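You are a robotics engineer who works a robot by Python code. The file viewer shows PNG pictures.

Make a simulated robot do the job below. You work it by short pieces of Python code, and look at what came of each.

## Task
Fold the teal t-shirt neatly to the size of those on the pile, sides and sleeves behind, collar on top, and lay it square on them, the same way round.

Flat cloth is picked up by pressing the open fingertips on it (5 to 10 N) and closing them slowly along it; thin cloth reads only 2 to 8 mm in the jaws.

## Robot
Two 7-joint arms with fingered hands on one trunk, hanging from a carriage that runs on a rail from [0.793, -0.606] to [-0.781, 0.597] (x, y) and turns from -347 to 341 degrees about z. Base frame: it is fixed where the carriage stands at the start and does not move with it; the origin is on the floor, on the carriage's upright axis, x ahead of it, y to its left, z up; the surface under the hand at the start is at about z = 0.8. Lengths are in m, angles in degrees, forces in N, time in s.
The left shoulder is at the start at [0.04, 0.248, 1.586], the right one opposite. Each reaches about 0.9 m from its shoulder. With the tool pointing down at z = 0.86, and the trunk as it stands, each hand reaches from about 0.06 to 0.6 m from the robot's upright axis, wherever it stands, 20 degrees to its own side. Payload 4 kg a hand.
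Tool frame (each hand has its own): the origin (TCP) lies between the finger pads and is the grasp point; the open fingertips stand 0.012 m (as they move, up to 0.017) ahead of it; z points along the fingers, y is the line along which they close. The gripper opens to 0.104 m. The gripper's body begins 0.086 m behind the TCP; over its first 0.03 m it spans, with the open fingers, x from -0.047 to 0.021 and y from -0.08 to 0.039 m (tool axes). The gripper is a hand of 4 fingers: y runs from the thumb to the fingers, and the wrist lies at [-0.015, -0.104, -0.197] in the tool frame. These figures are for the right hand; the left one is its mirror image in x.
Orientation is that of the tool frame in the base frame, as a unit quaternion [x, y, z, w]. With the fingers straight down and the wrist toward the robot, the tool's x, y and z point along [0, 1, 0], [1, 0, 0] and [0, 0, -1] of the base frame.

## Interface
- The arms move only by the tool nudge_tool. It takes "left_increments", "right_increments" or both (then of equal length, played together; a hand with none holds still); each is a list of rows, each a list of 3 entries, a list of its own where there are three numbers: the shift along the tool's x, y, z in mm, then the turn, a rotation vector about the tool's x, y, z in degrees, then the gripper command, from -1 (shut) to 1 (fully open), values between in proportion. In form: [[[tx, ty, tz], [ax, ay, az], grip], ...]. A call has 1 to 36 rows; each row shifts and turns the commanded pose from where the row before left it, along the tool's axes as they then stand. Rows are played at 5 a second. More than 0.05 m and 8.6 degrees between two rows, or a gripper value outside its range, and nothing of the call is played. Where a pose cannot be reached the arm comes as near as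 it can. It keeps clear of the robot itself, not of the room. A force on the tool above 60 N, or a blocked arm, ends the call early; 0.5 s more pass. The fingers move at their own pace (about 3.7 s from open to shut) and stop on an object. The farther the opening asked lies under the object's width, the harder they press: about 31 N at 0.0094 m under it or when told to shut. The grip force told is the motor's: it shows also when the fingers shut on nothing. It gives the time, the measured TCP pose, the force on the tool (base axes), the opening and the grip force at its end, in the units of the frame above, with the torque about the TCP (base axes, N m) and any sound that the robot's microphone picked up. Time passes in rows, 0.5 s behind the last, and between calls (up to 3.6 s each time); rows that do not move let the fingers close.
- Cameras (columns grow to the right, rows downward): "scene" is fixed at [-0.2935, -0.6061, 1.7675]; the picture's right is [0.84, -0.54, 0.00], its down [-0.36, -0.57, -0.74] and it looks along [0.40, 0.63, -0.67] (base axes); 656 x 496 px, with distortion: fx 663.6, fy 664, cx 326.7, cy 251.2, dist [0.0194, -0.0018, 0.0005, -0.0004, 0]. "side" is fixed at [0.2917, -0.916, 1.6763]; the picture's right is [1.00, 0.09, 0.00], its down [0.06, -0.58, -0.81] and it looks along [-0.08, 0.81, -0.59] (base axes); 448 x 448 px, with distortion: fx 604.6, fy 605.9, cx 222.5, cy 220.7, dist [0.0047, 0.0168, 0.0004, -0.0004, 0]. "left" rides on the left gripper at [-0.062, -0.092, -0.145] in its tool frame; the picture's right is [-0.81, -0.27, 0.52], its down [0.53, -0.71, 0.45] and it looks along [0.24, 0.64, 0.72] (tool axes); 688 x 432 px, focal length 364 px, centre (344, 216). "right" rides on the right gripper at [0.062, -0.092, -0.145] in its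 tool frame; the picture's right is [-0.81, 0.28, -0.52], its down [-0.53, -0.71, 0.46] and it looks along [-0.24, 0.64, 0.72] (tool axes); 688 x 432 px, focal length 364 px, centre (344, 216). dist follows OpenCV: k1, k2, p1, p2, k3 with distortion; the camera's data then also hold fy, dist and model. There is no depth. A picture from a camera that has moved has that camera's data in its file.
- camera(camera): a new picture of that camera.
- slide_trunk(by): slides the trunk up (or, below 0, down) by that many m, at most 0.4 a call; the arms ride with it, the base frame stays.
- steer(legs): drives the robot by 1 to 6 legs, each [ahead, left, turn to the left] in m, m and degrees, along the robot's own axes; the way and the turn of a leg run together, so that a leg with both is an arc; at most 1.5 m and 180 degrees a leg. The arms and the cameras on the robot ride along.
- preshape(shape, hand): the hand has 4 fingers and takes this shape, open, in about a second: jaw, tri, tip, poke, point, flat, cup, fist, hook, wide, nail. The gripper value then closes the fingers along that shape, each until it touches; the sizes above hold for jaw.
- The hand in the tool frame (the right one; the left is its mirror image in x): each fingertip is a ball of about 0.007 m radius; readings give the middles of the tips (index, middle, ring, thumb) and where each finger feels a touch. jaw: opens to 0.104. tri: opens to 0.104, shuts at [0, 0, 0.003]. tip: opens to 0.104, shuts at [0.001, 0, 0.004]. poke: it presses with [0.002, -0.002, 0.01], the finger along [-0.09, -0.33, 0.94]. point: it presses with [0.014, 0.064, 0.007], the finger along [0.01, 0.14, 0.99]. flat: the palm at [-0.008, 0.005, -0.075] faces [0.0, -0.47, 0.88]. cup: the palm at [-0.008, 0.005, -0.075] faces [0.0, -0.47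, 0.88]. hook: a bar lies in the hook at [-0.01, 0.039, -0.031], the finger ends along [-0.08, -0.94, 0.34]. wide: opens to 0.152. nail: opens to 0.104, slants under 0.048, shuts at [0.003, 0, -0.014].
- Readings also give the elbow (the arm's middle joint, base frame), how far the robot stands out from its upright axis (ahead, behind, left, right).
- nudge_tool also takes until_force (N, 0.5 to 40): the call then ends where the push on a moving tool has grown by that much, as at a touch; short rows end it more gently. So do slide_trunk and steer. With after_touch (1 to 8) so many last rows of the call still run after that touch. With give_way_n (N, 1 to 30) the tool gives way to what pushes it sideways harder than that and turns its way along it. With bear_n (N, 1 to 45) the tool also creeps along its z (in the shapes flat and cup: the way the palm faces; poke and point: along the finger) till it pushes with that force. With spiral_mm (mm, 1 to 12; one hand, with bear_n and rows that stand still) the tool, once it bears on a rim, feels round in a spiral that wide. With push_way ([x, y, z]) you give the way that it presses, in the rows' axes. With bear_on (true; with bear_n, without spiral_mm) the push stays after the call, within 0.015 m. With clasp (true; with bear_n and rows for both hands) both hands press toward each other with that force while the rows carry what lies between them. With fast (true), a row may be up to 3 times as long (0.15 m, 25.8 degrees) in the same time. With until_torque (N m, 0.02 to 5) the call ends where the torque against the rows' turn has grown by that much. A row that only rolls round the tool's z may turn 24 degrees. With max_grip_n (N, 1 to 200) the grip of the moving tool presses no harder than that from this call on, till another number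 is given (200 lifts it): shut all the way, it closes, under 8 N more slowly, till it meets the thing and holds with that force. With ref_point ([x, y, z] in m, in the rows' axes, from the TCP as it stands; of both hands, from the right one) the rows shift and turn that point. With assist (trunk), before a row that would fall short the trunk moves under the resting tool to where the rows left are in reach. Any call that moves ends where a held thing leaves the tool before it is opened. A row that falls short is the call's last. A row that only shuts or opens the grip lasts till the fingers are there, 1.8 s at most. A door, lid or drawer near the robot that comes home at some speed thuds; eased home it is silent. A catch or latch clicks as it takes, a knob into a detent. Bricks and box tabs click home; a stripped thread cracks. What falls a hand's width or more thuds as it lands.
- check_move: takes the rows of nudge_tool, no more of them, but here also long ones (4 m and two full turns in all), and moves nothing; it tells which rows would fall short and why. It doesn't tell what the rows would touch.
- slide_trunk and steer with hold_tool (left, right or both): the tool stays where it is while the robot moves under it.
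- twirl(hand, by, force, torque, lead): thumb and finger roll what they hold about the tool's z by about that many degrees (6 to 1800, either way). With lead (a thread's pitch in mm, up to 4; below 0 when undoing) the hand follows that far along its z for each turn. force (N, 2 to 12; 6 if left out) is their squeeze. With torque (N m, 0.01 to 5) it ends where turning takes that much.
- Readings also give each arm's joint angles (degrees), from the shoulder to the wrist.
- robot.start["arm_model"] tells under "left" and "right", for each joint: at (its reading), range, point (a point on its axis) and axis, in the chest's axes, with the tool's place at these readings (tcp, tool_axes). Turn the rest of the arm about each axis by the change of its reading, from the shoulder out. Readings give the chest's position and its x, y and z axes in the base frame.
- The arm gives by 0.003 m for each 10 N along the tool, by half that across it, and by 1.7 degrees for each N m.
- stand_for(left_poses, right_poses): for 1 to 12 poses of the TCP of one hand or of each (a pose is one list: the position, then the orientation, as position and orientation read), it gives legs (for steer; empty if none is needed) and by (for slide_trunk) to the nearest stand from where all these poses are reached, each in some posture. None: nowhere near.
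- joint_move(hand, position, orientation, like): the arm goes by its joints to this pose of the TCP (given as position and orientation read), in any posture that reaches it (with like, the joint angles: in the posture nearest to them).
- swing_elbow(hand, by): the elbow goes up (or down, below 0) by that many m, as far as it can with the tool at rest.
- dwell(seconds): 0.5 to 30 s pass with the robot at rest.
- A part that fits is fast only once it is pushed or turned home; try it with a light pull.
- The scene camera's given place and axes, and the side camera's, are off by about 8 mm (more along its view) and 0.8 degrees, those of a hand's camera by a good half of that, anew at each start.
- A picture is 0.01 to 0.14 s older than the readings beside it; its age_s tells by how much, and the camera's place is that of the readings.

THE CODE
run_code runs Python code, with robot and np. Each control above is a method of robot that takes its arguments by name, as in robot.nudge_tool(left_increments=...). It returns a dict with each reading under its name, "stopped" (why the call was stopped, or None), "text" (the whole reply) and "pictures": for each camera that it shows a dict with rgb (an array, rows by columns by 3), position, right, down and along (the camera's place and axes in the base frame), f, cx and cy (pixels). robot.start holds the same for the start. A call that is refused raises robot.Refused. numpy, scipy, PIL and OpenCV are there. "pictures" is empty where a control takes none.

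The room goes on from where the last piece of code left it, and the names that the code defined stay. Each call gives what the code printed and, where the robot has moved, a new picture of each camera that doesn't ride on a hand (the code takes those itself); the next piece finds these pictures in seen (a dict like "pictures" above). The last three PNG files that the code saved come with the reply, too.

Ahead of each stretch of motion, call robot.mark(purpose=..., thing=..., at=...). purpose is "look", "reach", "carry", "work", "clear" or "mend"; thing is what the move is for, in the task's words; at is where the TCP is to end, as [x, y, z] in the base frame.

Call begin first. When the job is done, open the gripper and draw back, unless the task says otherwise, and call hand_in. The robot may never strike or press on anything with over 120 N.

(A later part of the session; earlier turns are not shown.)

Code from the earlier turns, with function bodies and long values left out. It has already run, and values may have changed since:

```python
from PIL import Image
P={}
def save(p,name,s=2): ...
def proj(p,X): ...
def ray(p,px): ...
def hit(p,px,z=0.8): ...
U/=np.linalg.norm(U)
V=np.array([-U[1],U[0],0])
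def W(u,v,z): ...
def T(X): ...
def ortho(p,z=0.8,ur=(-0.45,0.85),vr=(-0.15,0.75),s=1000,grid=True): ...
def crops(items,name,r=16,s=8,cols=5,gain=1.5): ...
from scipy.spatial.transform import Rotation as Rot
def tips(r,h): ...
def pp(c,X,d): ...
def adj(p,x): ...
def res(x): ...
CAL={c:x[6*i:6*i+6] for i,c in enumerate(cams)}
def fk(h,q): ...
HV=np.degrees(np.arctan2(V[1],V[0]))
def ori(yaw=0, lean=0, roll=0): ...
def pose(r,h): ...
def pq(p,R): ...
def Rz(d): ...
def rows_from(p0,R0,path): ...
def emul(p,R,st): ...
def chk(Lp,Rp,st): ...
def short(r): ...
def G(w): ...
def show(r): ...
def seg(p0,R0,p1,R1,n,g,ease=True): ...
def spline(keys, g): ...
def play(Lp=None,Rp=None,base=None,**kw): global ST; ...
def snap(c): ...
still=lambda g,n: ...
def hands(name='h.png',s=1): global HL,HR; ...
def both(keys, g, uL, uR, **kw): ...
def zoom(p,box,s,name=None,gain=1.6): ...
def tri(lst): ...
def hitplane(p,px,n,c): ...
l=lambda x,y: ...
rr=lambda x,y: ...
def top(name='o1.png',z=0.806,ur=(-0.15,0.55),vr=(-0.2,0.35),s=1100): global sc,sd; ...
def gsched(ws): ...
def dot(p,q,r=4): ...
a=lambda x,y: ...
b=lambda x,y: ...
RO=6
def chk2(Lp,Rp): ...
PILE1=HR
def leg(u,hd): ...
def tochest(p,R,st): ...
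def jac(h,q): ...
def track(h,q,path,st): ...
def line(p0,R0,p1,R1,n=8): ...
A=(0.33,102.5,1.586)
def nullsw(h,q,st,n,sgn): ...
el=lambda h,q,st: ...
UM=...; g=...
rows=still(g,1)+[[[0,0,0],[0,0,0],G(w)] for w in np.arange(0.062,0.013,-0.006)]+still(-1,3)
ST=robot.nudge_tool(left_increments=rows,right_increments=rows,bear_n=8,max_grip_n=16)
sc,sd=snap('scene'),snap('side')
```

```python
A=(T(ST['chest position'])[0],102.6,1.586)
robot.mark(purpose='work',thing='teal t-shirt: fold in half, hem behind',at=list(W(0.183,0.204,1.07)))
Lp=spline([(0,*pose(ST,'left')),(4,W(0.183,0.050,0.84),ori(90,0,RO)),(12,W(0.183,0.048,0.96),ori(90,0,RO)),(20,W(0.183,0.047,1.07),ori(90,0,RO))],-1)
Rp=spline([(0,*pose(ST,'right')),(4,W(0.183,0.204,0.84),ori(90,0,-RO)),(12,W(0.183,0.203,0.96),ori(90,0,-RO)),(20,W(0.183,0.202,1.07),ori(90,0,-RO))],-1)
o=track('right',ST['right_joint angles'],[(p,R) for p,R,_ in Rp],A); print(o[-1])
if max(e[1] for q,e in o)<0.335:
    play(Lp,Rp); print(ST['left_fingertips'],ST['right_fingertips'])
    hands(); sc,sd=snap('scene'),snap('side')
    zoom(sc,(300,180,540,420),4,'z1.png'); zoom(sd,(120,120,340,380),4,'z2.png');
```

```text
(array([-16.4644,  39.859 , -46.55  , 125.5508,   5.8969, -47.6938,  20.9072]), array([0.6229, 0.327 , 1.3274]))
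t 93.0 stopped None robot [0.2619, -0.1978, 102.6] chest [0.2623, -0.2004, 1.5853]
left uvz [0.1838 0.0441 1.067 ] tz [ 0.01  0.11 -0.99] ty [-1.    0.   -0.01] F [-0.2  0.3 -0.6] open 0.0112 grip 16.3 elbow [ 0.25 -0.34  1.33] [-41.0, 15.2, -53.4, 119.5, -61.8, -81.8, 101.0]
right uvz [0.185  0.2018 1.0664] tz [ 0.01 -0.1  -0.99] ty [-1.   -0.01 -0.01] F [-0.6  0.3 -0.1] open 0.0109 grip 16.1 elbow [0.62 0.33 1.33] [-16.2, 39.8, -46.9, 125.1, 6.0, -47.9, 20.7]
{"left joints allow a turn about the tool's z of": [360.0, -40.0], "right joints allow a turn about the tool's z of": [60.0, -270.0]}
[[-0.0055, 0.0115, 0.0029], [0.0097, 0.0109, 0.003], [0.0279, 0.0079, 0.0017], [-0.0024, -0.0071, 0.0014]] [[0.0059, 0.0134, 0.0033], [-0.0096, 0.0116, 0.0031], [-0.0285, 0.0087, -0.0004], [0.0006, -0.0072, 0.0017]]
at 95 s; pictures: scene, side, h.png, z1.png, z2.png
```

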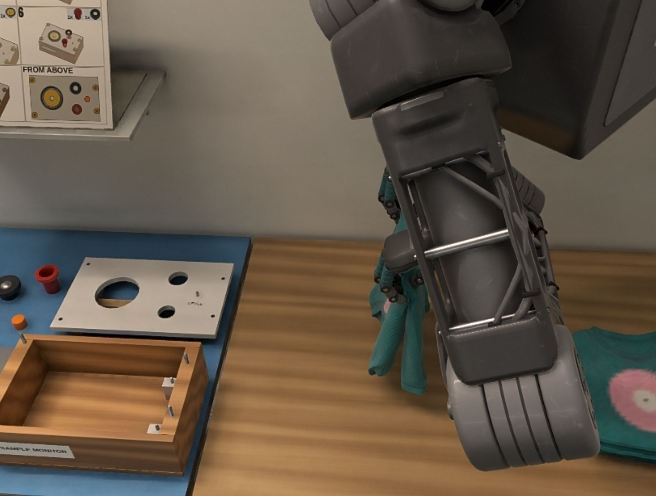

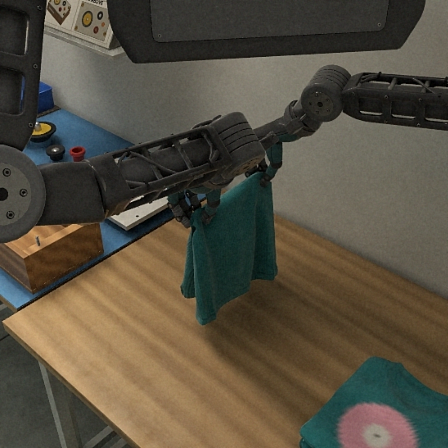

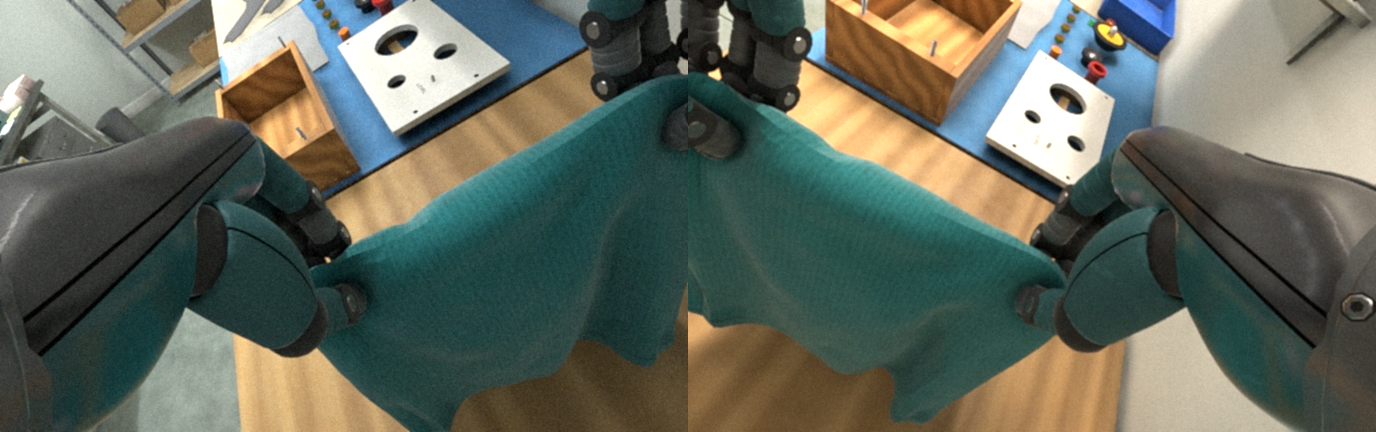

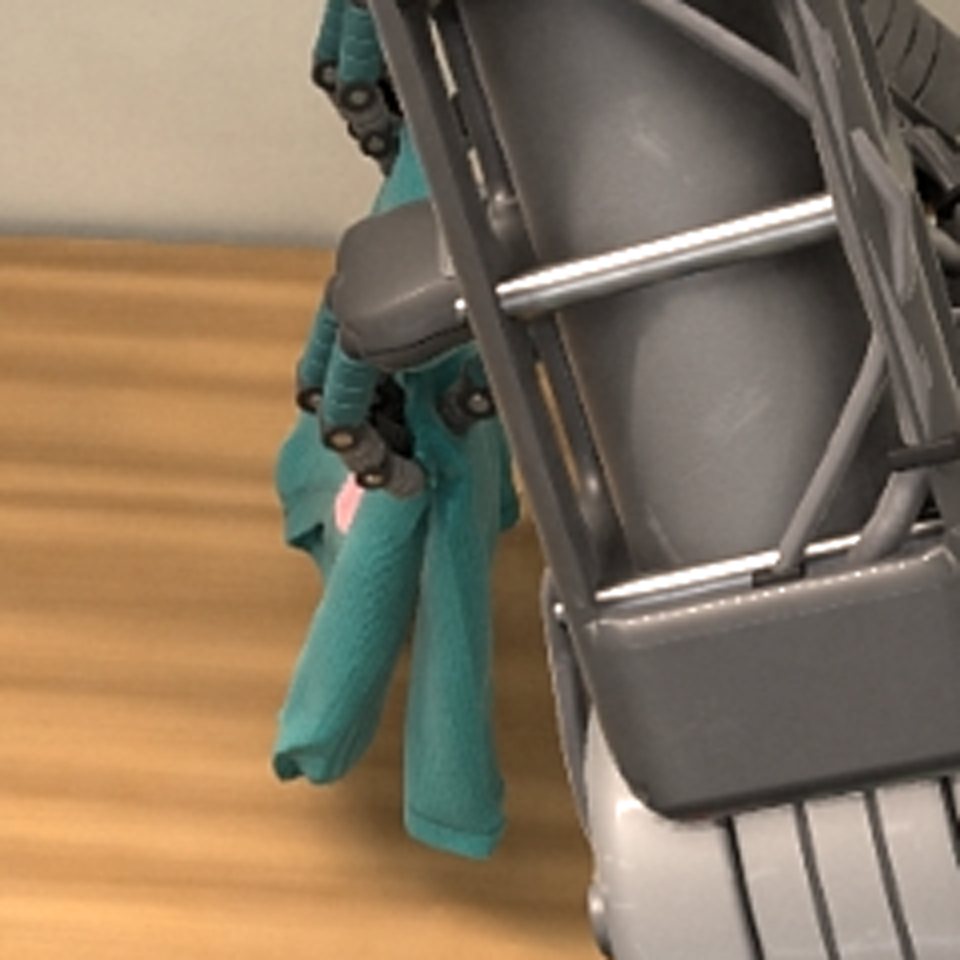

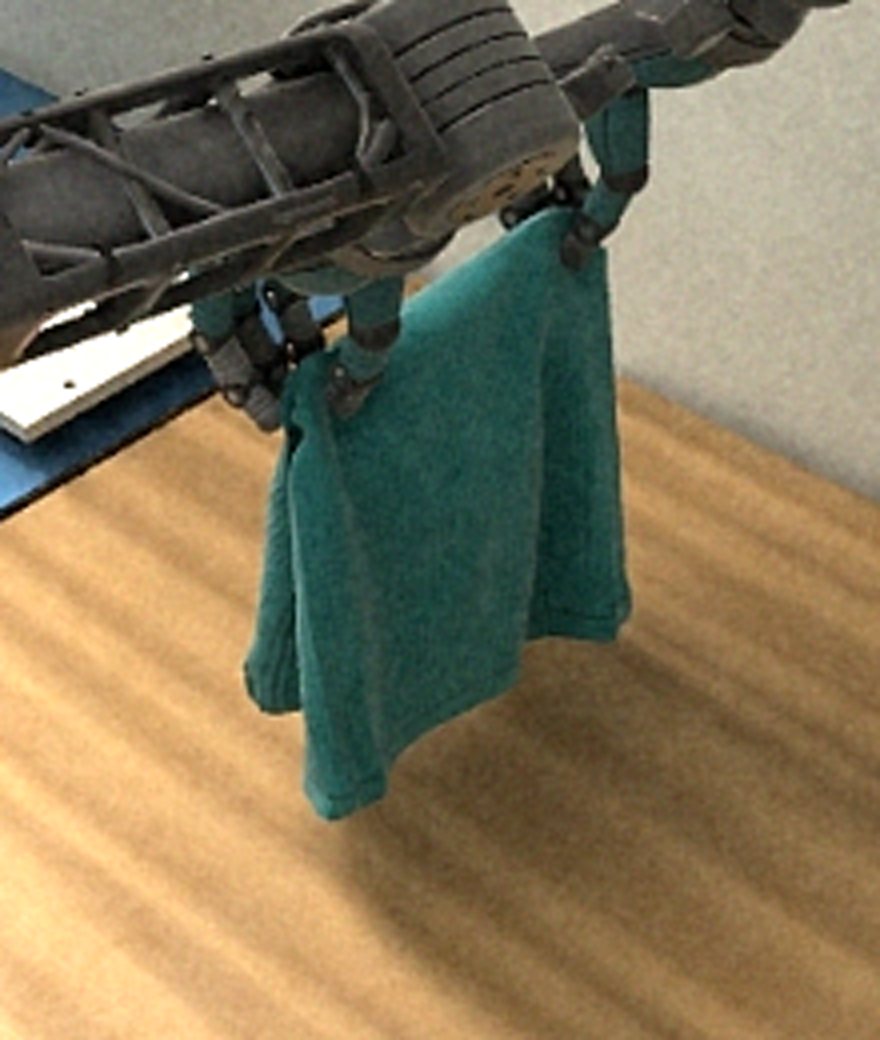

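```python
a=lambda x,y:(300+x/4-.37,180+y/4-.37); b=lambda x,y:(120+x/4-.37,120+y/4-.37)
print('hem near',tri([(sc,a(490,857)),(sd,b(333,820))]))
print('shoulder near',tri([(sc,a(325,783)),(sd,b(272,714))]))
print('hem far',tri([(sd,b(615,640)),(HL,(655,366)),(HR,(920-688,423))]))
print('hem mid',tri([(sd,b(515,683)),(HL,(552,375)),(HR,(850-688,375))]))
# pile
r0=adj(P['right'],CAL['right'])
Image.fromarray(np.hstack([ortho(c,0.852,ur=(0.45,0.72),vr=(-0.11,0.21),s=1500) for c in (r0,PILE1,sc,sd)])).save('z3.png')
print(tri([(r0,(328.7,348.5)),(sd,(376.7,435.2)),(sc,dot(sc,(645.5,399.5)))]))
```

```text
hem near (array([ 0.2197, -0.0026,  0.862 ]), [array([-0. , -0.4]), array([-0.2,  0.3])])
shoulder near (array([0.1521, 0.0249, 0.8672]), [array([ 0. , -0.1]), array([-0.1,  0.1])])
hem far (array([0.2305, 0.2026, 0.8444]), [array([2.8, 0.4]), array([ -2.9, -16. ]), array([-12.3,   2.8])])
hem mid (array([0.2166, 0.1327, 0.8527]), [array([0.6, 0.7]), array([ 3.4, -7.6]), array([-7.9,  0. ])])
(array([0.577 , 0.0189, 0.8526]), [array([ 0.3, -0.4]), array([ 0. , -0.3]), array([-0.2,  0.4])])
at 95 s; pictures: z3.png
```

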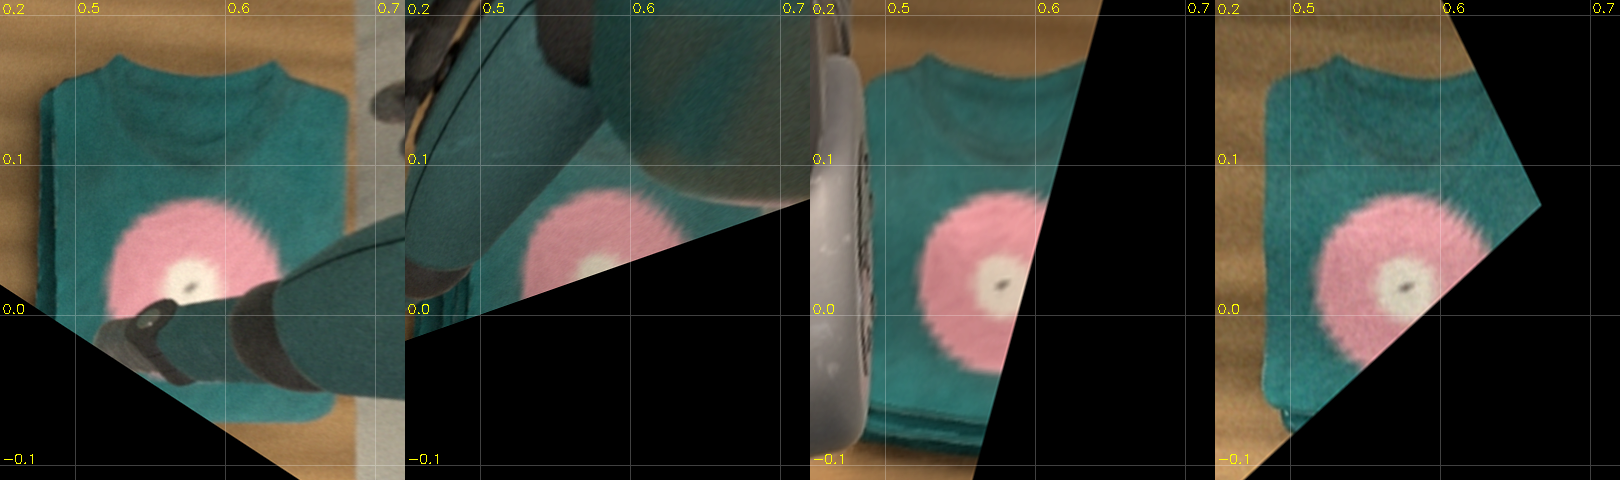

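```python
B=(0.584,HV,1.586); UC=0.584; D=0.078
def pair(c,yaw,lean):
    R=Rz(yaw); 
    return (c-R@U*D,ori(yaw,lean,RO)),(c+R@U*D,ori(yaw,lean,-RO))
# hands' pose at stand A that matches the start over the far side of the pile at stand B
cB=W(UC,0.245,1.105); cA=W(A[0],0,0)+Rz(A[1]-B[1])@(cB-W(B[0],0,0)); print(T(cA))
c0=(pose(ST,'left')[0]+pose(ST,'right')[0])/2
n=10; LpA=[];RpA=[]
for i in range(1,n+1):
    s=i/n; s=0.5*s+0.5*s*s*(3-2*s)
    l_,r_=pair(c0+(cA-c0)*s,90+(A[1]-B[1]-90)*s,0); LpA.append(l_+(-1,)); RpA.append(r_+(-1,))
lay=[(0.245,1.047,0),(0.17,1.045,-3),(0.10,1.015,-9),(0.035,0.955,-16),(-0.01,0.91,-21),(-0.046,0.877,-25),(-0.055,0.88,-25),(-0.075,0.92,-20),(-0.07,1.0,-8)]
for k,(h,pa) in enumerate((('left',LpA),('right',RpA))):
    o=track(h,ST[h+'_joint angles'],[(p,R) for p,R,_ in pa],A); print(h,'max elbow v',max(e[1] for q,e in o),o[-1])
    q=o[-1][0]; prev=pair(cB,0,0)[k]
    for v,z,l in lay:
        nx=pair(W(UC,v,z),0,l)[k]; q,e=track(h,q,line(*prev,*nx,3),B)[-1]; prev=nx; print('  ',v,z,q.round(0),e.round(2))
r=chk2([(p,R,A) for p,R,_ in LpA]+[pair(W(UC,v,z),0,l)[0]+(B,) for v,z,l in lay],[(p,R,A) for p,R,_ in RpA]+[pair(W(UC,v,z),0,l)[1]+(B,) for v,z,l in lay]); print(short(r))
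```

```text
[0.142  0.1575 1.105 ]
left max elbow v -0.33761205322760257 (array([-23.9113,  32.9785, -48.2793, 132.0056, -27.6077, -67.9473,  63.4172]), array([ 0.1123, -0.3472,  1.3175]))
   0.245 1.047 [-23.  32. -49. 122. -30. -60.  68.] [ 0.19 -0.06  1.31]
   0.17 1.045 [-34.  34. -52. 123. -48. -57.  79.] [ 0.17 -0.1   1.34]
   0.1 1.015 [-41.  34. -56. 113. -72. -54.  98.] [ 0.18 -0.13  1.36]
   0.035 0.955 [-39.  28. -63.  91. -94. -59. 123.] [ 0.21 -0.14  1.35]
   -0.01 0.91 [ -36.   21.  -67.   70. -105.  -68.  138.] [ 0.25 -0.13  1.32]
   -0.046 0.877 [ -32.   10.  -70.   45. -111.  -77.  152.] [ 0.31 -0.12  1.31]
   -0.055 0.88 [ -33.   10.  -71.   45. -111.  -78.  152.] [ 0.31 -0.13  1.31]
   -0.075 0.92 [ -40.   19.  -70.   65. -108.  -73.  142.] [ 0.26 -0.15  1.34]
   -0.07 1.0 [-50.  32. -66.  98. -94. -64. 120.] [ 0.19 -0.17  1.39]
right max elbow v 0.31908329272250263 (array([-36.3742,  20.7526, -36.6476, 132.0016, -29.3909, -60.5451,  48.3543]), array([0.647 , 0.1853, 1.3218]))
   0.245 1.047 [-35.  20. -36. 122. -31. -53.  53.] [ 0.93 -0.12  1.32]
   0.17 1.045 [-48.  21. -37. 123. -49. -44.  64.] [ 0.93 -0.18  1.36]
   0.1 1.015 [-57.  20. -37. 113. -82. -36.  93.] [ 0.92 -0.21  1.4 ]
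   0.035 0.955 [ -51.   21.  -46.   91. -109.  -48.  126.] [ 0.93 -0.19  1.37]
   -0.01 0.91 [ -44.   16.  -52.   70. -119.  -60.  142.] [ 0.9  -0.17  1.34]
   -0.046 0.877 [ -38.    8.  -56.   45. -125.  -73.  154.] [ 0.85 -0.14  1.32]
   -0.055 0.88 [ -38.    7.  -57.   45. -125.  -74.  154.] [ 0.85 -0.15  1.32]
   -0.075 0.92 [ -47.   15.  -55.   65. -122.  -67.  145.] [ 0.89 -0.18  1.36]
   -0.07 1.0 [ -63.   24.  -48.   98. -108.  -51.  123.] [ 0.94 -0.22  1.43]
every row is in reach
at 99 s; pictures: scene, side
```

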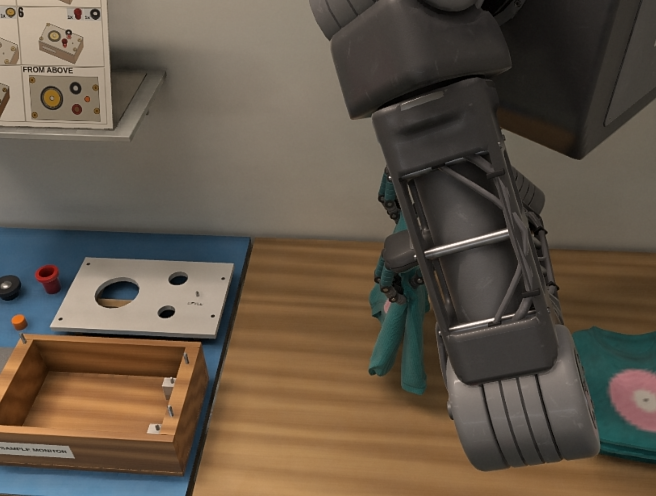

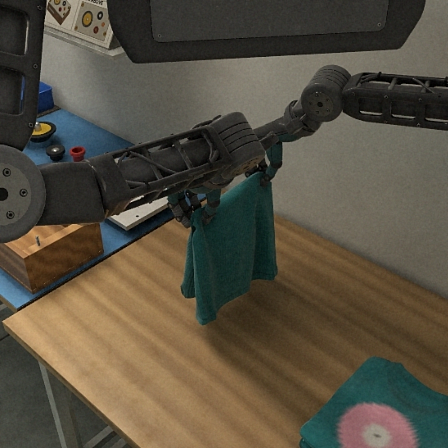

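```python
robot.mark(purpose='carry',thing='teal t-shirt onto the pile',at=list(W(UC+D,-0.046,0.877)))
play(LpA,RpA)
if ST['stopped'] is None:
    ST=robot.steer(legs=[leg(*B[:2])]); show(ST)
hands(); sc,sd=snap('scene'),snap('side')
Image.fromarray(np.hstack([ortho(c,0.852,ur=(0.42,0.76),vr=(-0.11,0.3),s=1100) for c in (HL,HR,sc,sd)])).save('z3.png')
```

```text
t 101.5 stopped None robot [0.2619, -0.1978, 102.6] chest [0.2624, -0.2003, 1.5857]
left uvz [0.092  0.098  1.1044] tz [ 0.06  0.08 -1.  ] ty [-0.77  0.64  0.  ] F [-0.2 -0.  -0.5] open 0.0093 grip 15.9 elbow [ 0.11 -0.35  1.32] [-24.2, 32.6, -48.1, 131.9, -28.1, -68.1, 63.3]
right uvz [0.1927 0.2171 1.1047] tz [-0.06 -0.08 -0.99] ty [-0.76  0.65 -0.  ] F [-0.1  0.1  0. ] open 0.0081 grip 15.6 elbow [0.65 0.18 1.32] [-36.7, 20.0, -36.5, 131.9, -29.8, -60.6, 47.9]
{"left joints allow a turn about the tool's z of": [320.0, -70.0], "right joints allow a turn about the tool's z of": [40.0, -320.0]}
t 104.5 stopped None robot [0.4643, -0.3527, 52.2] chest [0.4643, -0.3548, 1.5859]
left uvz [0.5068 0.2459 1.1046] tz [ 0.1   0.   -0.99] ty [-0.  1.  0.] F [-0.1 -0.2 -0.5] open 0.0084 grip 15.7 elbow [ 0.18 -0.06  1.32] [-24.2, 32.6, -48.1, 132.0, -28.1, -68.2, 63.3]
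right uvz [0.6628 0.2453 1.1048] tz [-0.1  -0.   -0.99] ty [ 0.01  1.   -0.  ] F [-0.2 -0.1 -0.2] open 0.0081 grip 15.8 elbow [ 0.93 -0.13  1.32] [-36.6, 20.0, -36.5, 131.9, -29.7, -60.6, 47.9]
at 106 s; pictures: scene, side, h.png, z3.png
```

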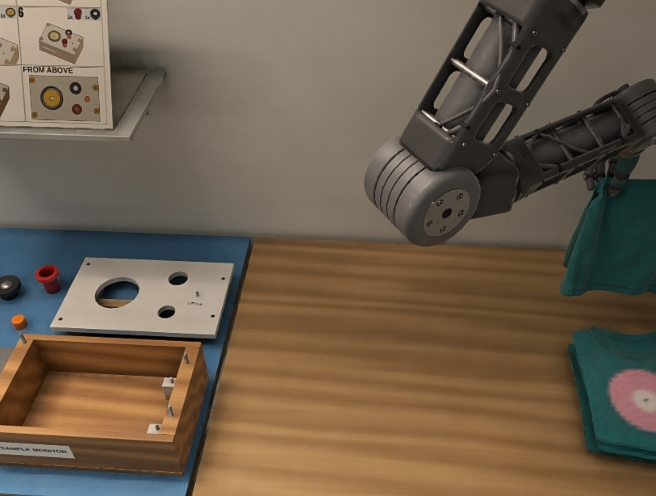

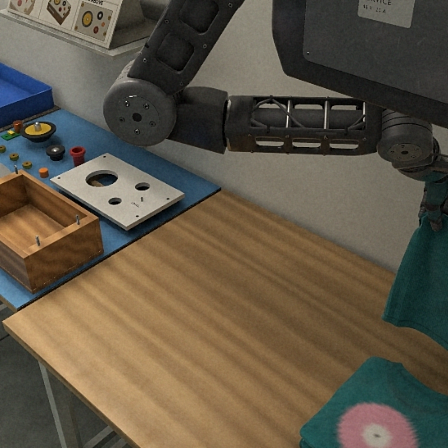

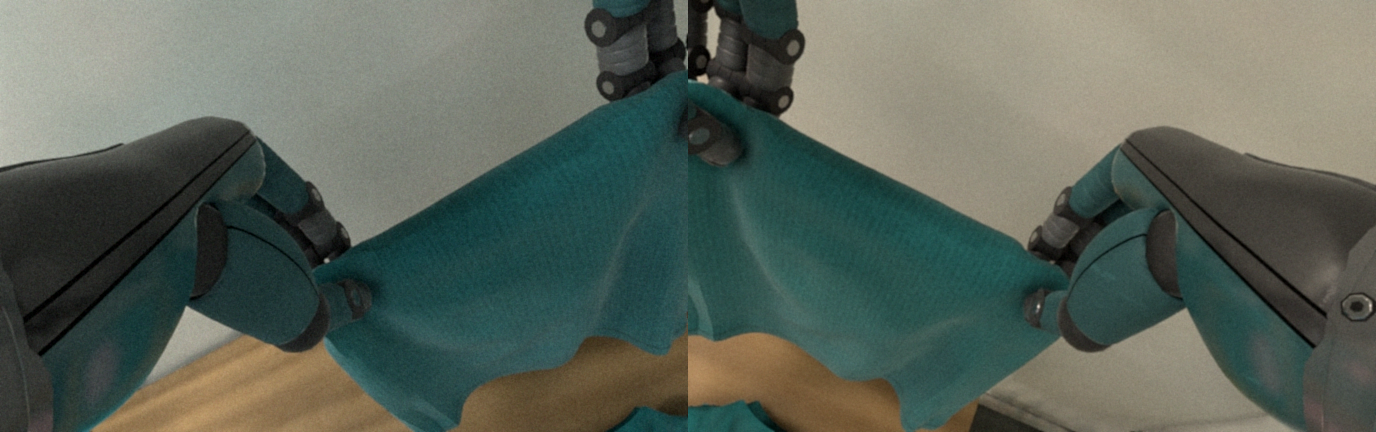

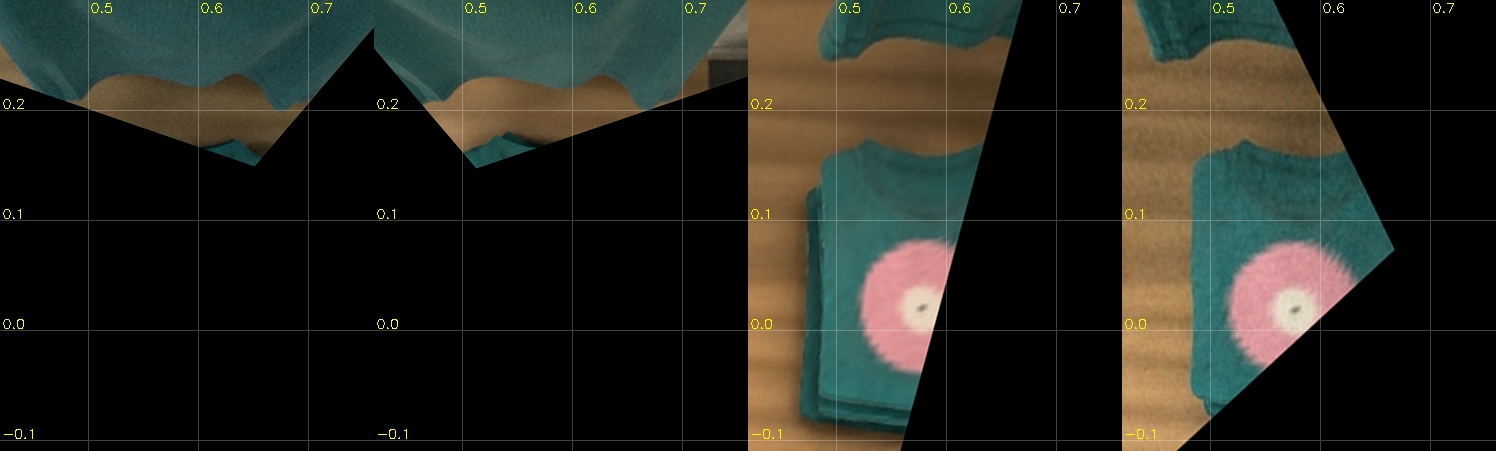

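```python
YW=-1.3
def laypath(keys,g):
    Lk=[(0,*pose(ST,'left'))]+[(k[0],)+pair(W(k[4] if len(k)>4 else UC,k[1],k[2]),YW,k[3])[0] for k in keys]
    Rk=[(0,*pose(ST,'right'))]+[(k[0],)+pair(W(k[4] if len(k)>4 else UC,k[1],k[2]),YW,k[3])[1] for k in keys]
    return spline(Lk,g),spline(Rk,g)
play(*laypath([(5,0.235,1.048,0),(10,0.17,1.041,-3),(16,0.10,1.012,-9)],-1))
hands(); sc,sd=snap('scene'),snap('side')
Image.fromarray(np.hstack([zoom(sc,(516,220,656,480),4),zoom(sd,(288,188,448,448),4)])).save('z1.png')
```

```text
t 109.8 stopped None robot [0.4645, -0.3529, 52.2] chest [0.4647, -0.3548, 1.5858]
left uvz [0.5068 0.1014 1.0119] tz [ 0.11  0.15 -0.98] ty [0.02 0.99 0.15] F [-0.2  0.3 -0.4] open 0.0084 grip 16.3 elbow [ 0.18 -0.13  1.36] [-41.4, 33.6, -55.2, 113.1, -72.2, -52.6, 98.0]
right uvz [0.6627 0.0983 1.012 ] tz [-0.1   0.16 -0.98] ty [0.02 0.99 0.16] F [-0.1  0.2 -0.1] open 0.0081 grip 15.9 elbow [ 0.93 -0.2   1.39] [-54.9, 21.9, -39.8, 112.6, -81.1, -39.4, 94.7]
{"left joints allow a turn about the tool's z of": [320.0, -90.0], "right joints allow a turn about the tool's z of": [70.0, -320.0]}
at 110 s; pictures: scene, side, h.png, z1.png
```

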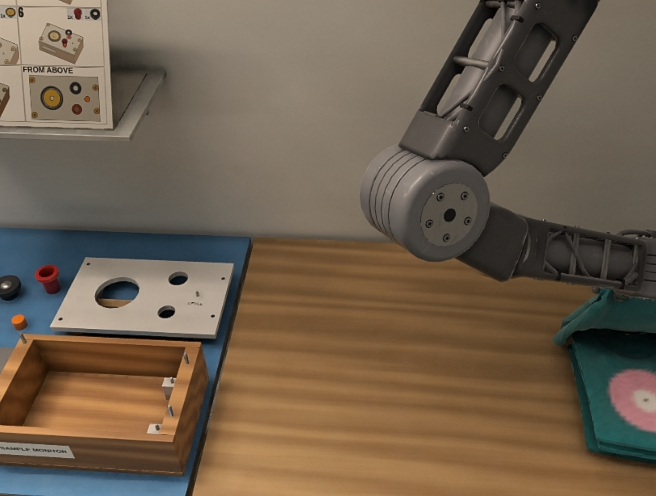

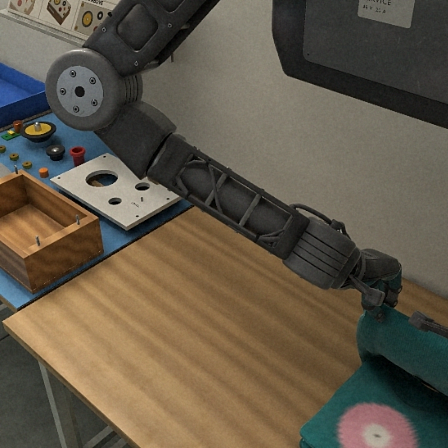

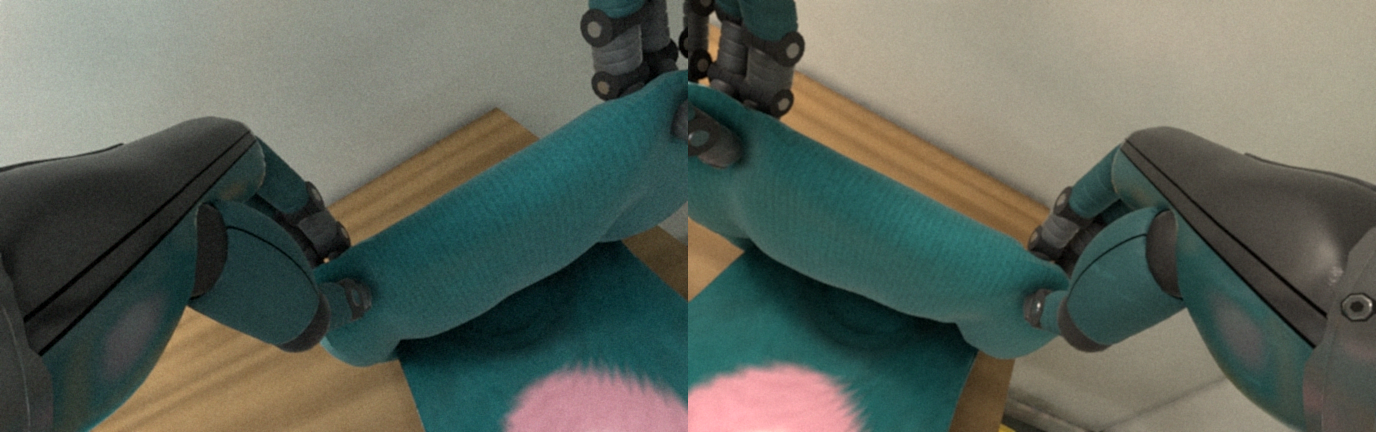

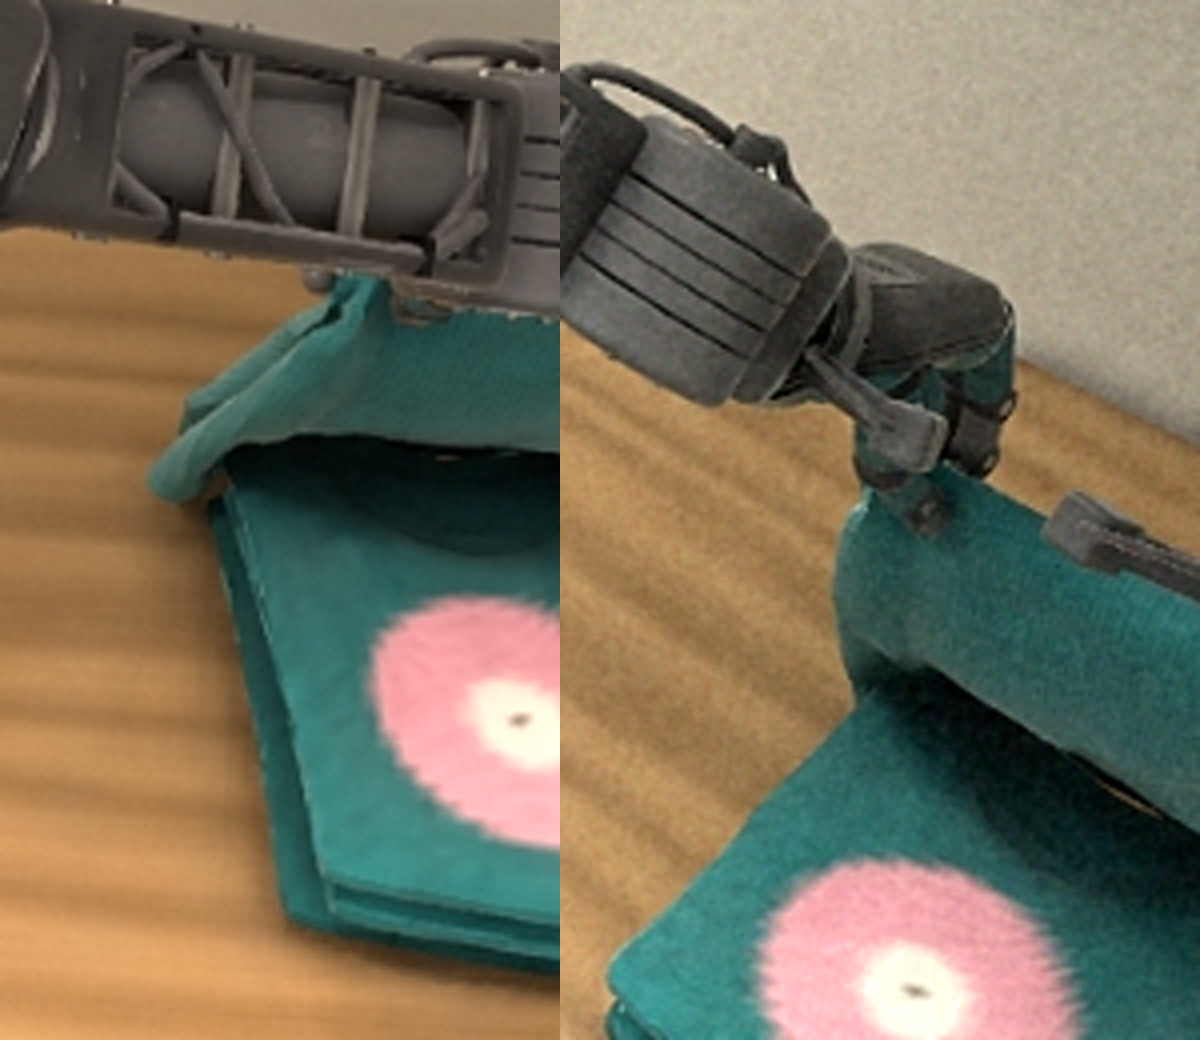

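```python
for v in(0.13,0.15,0.17): print('hem L',hitplane(sc,(553.3,340.5),V,v),'low',hitplane(sc,(559,345.3),V,v))
for v in(0.17,0.19,0.21): print('shoulder L',hitplane(sc,(562,321),V,v))
Image.fromarray(np.hstack([ortho(c,0.86,ur=(0.40,0.78),vr=(0.0,0.3),s=2000) for c in (HL,HR)])).save('z3.png')
Image.fromarray(np.hstack([zoom(HL,(300,180,688,432),2),zoom(HR,(0,180,388,432),2)])).save('z2.png')
```

```text
hem L [0.4502 0.13   0.8567] low [0.4624 0.13   0.8447]
hem L [0.4583 0.15   0.8335] low [0.4708 0.15   0.8213]
hem L [0.4664 0.17   0.8104] low [0.4792 0.17   0.7979]
shoulder L [0.4702 0.17   0.8643]
shoulder L [0.4784 0.19   0.8425]
shoulder L [0.4866 0.21   0.8207]
at 110 s; pictures: z3.png, z2.png
```

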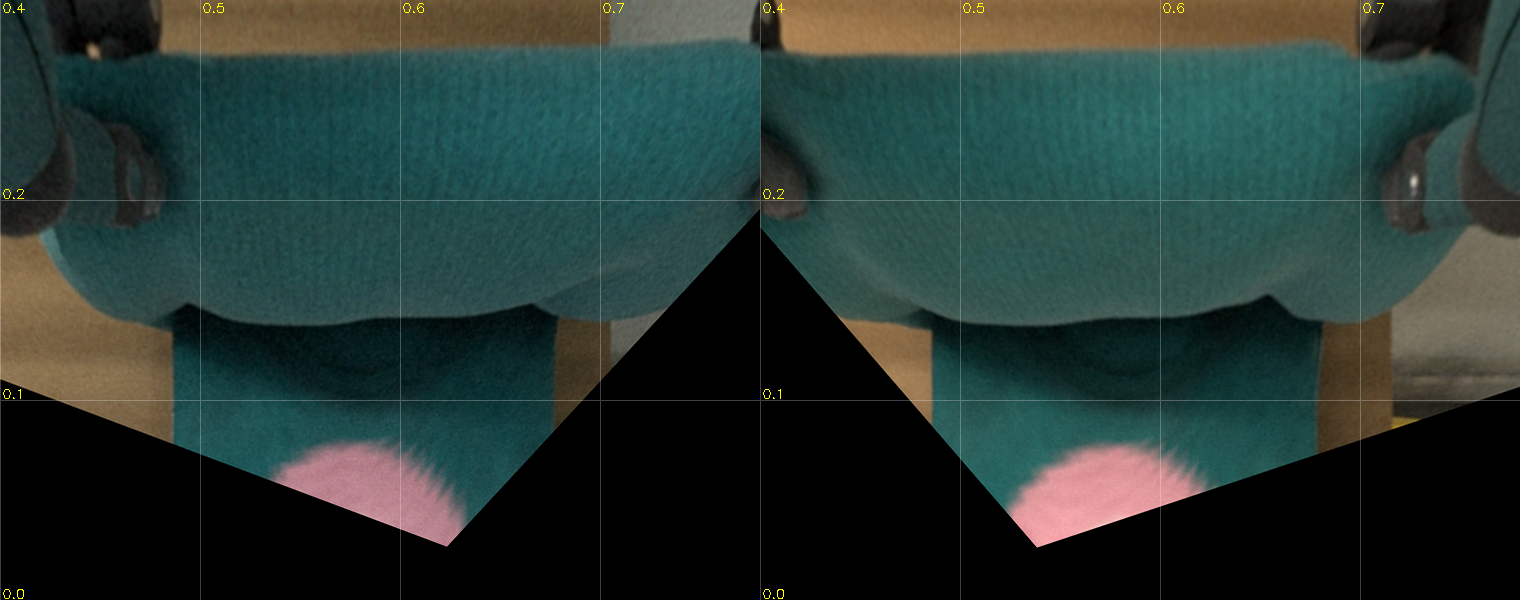

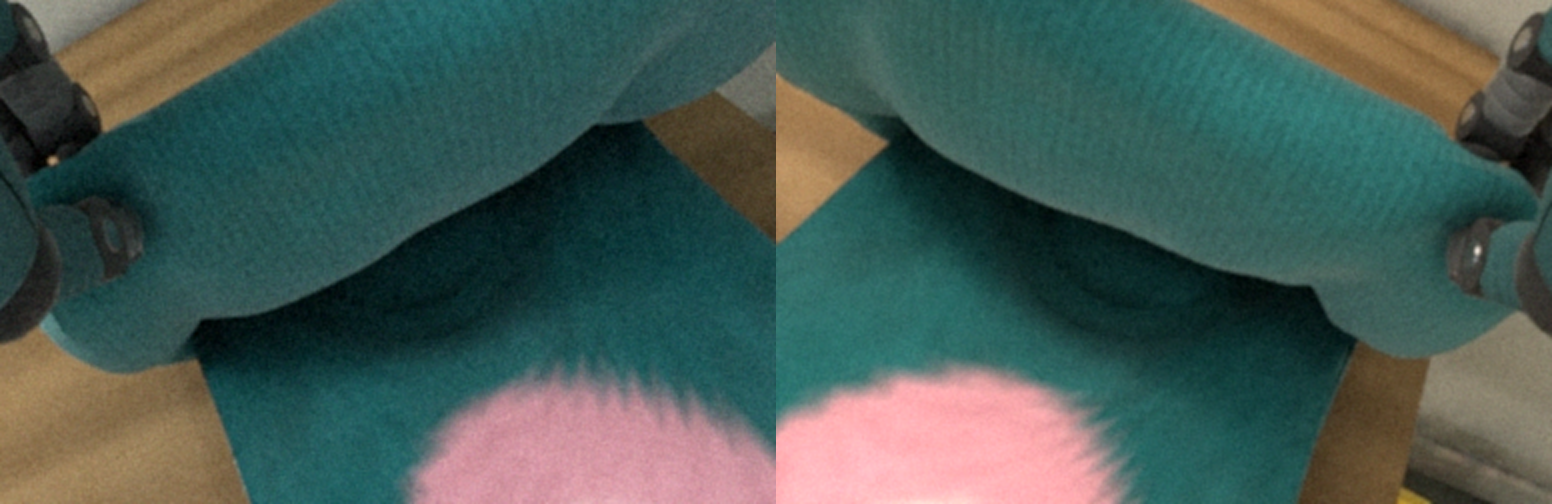

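```python
play(*laypath([(6,0.035,0.955,-16,0.5845),(11,-0.008,0.912,-21,0.5845),(15,-0.030,0.892,-24,0.5845)],-1))
hands(); sc,sd=snap('scene'),snap('side')
Image.fromarray(np.hstack([zoom(sc,(516,266,656,496),4),zoom(sd,(268,218,448,448),4)])).save('z1.png')
Image.fromarray(np.hstack([ortho(c,0.875,ur=(0.42,0.76),vr=(-0.1,0.25),s=2000) for c in (HL,HR)])).save('z3.png')
```

```text
t 113.8 stopped None robot [0.4645, -0.3529, 52.2] chest [0.4647, -0.3547, 1.5858]
left uvz [ 0.5046 -0.0268  0.892 ] tz [ 0.11  0.4  -0.91] ty [0.03 0.91 0.41] F [-0.1  0.7 -0.3] open 0.0081 grip 16.7 elbow [ 0.27 -0.13  1.31] [-33.9, 16.0, -69.0, 57.4, -109.7, -72.9, 145.2]
right uvz [ 0.6624 -0.031   0.8922] tz [-0.09  0.41 -0.91] ty [0.02 0.91 0.41] F [ 0.   0.8 -0.1] open 0.0077 grip 15.4 elbow [ 0.87 -0.15  1.33] [-39.3, 11.9, -57.8, 55.9, -119.6, -70.0, 148.1]
{"left joints allow a turn about the tool's z of": [140.0, -50.0], "right joints allow a turn about the tool's z of": [40.0, -140.0]}
at 114 s; pictures: scene, side, h.png, z1.png, z3.png
```

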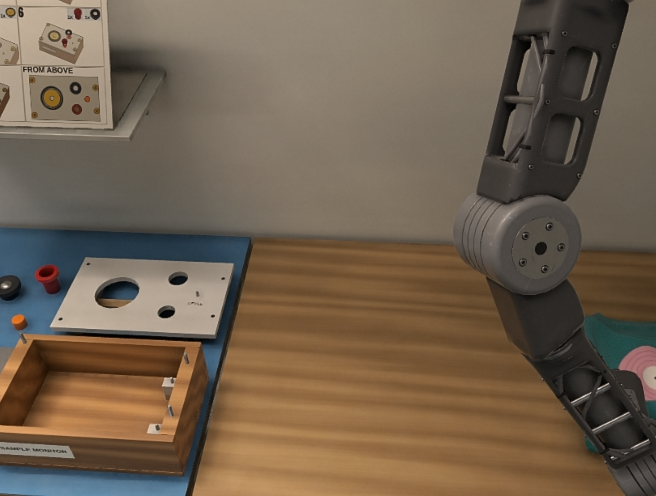

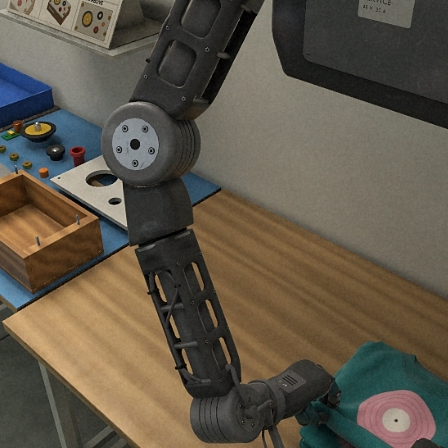

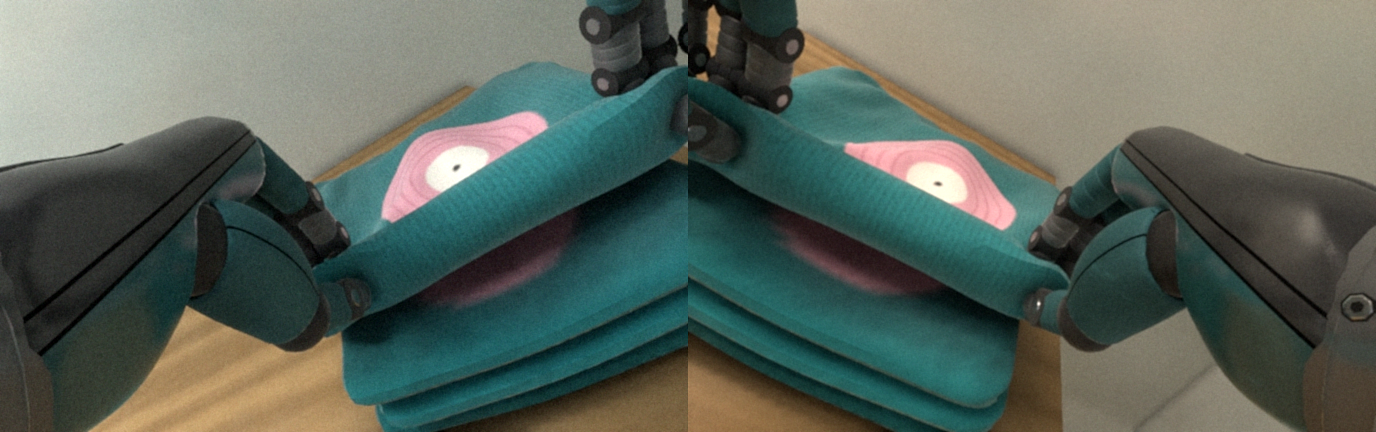

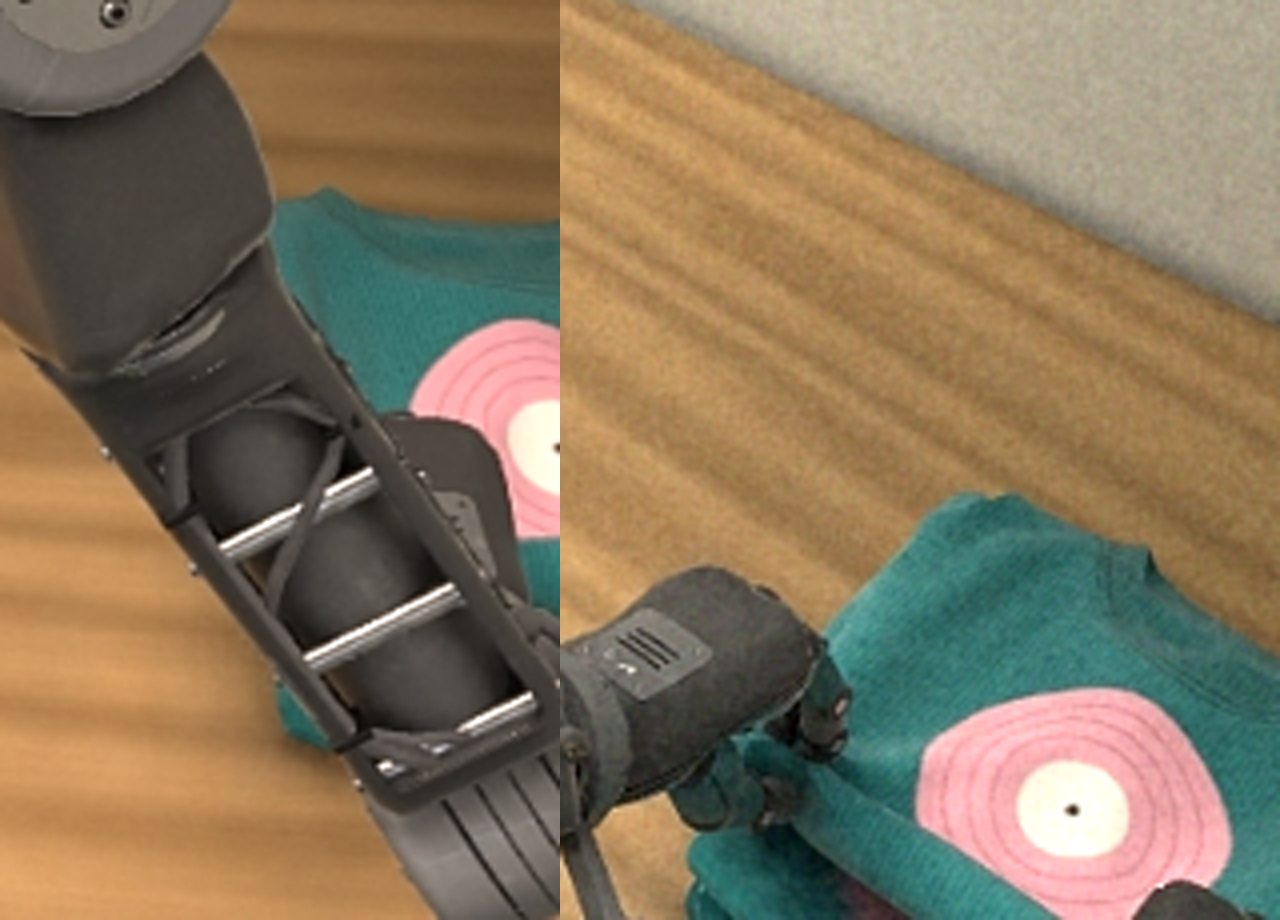

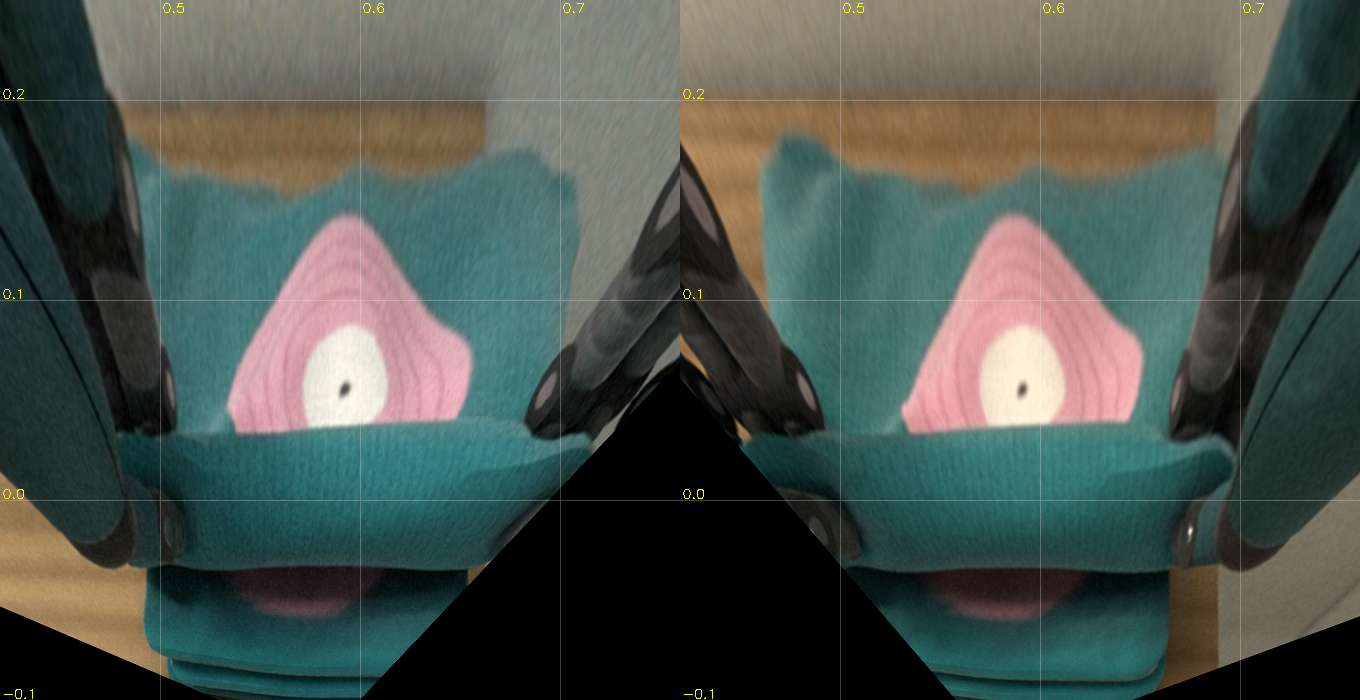

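```python
a=lambda x,y:(516+x/4-.37,266+y/4-.37); b=lambda x,y:(268+(x-560)/4-.37,218+y/4-.37)
print('print',tri([(HL,dot(HL,(457,167))),(HR,dot(HR,(937-688,184)))]),tri([(sc,a(558,447)),(sd,b(1072,810))]))
print('tip L',tri([(sc,a(327,187)),(sd,b(1147,546))]), T(hit(sd,b(1147,546),0.875)), T(hit(sc,a(327,187),0.875)))
for z in (0.87,0.88,0.89): print(z,'shoulder L',T(hit(sd,b(965,493),z)),T(hit(sd,b(1015,496),z)))
Image.fromarray(np.hstack([ortho(c,0.878,ur=(0.42,0.7),vr=(-0.1,0.25),s=2400) for c in (sc,sd)])).save('z3.png')
Image.fromarray(np.hstack([ortho(c,0.852,ur=(0.45,0.72),vr=(-0.11,0.03),s=2600) for c in (HL,HR)])).save('z2.png')
```

```text
print (array([0.5913, 0.0509, 0.8773]), [array([0. , 0.1]), array([ 0. , -0.1])]) (array([0.5913, 0.0442, 0.8788]), [array([0. , 0.5]), array([ 0.3, -0.5])])
tip L (array([0.5408, 0.2043, 0.8552]), [array([-0. , -0.1]), array([-0. ,  0.1])]) [0.5467 0.1862 0.875 ] [0.5319 0.1854 0.875 ]
0.87 shoulder L [0.4707 0.164  0.87  ] [0.488  0.1775 0.87  ]
0.88 shoulder L [0.4747 0.1551 0.88  ] [0.4917 0.1684 0.88  ]
0.89 shoulder L [0.4786 0.1462 0.89  ] [0.4955 0.1593 0.89  ]
at 114 s; pictures: z3.png, z2.png
```

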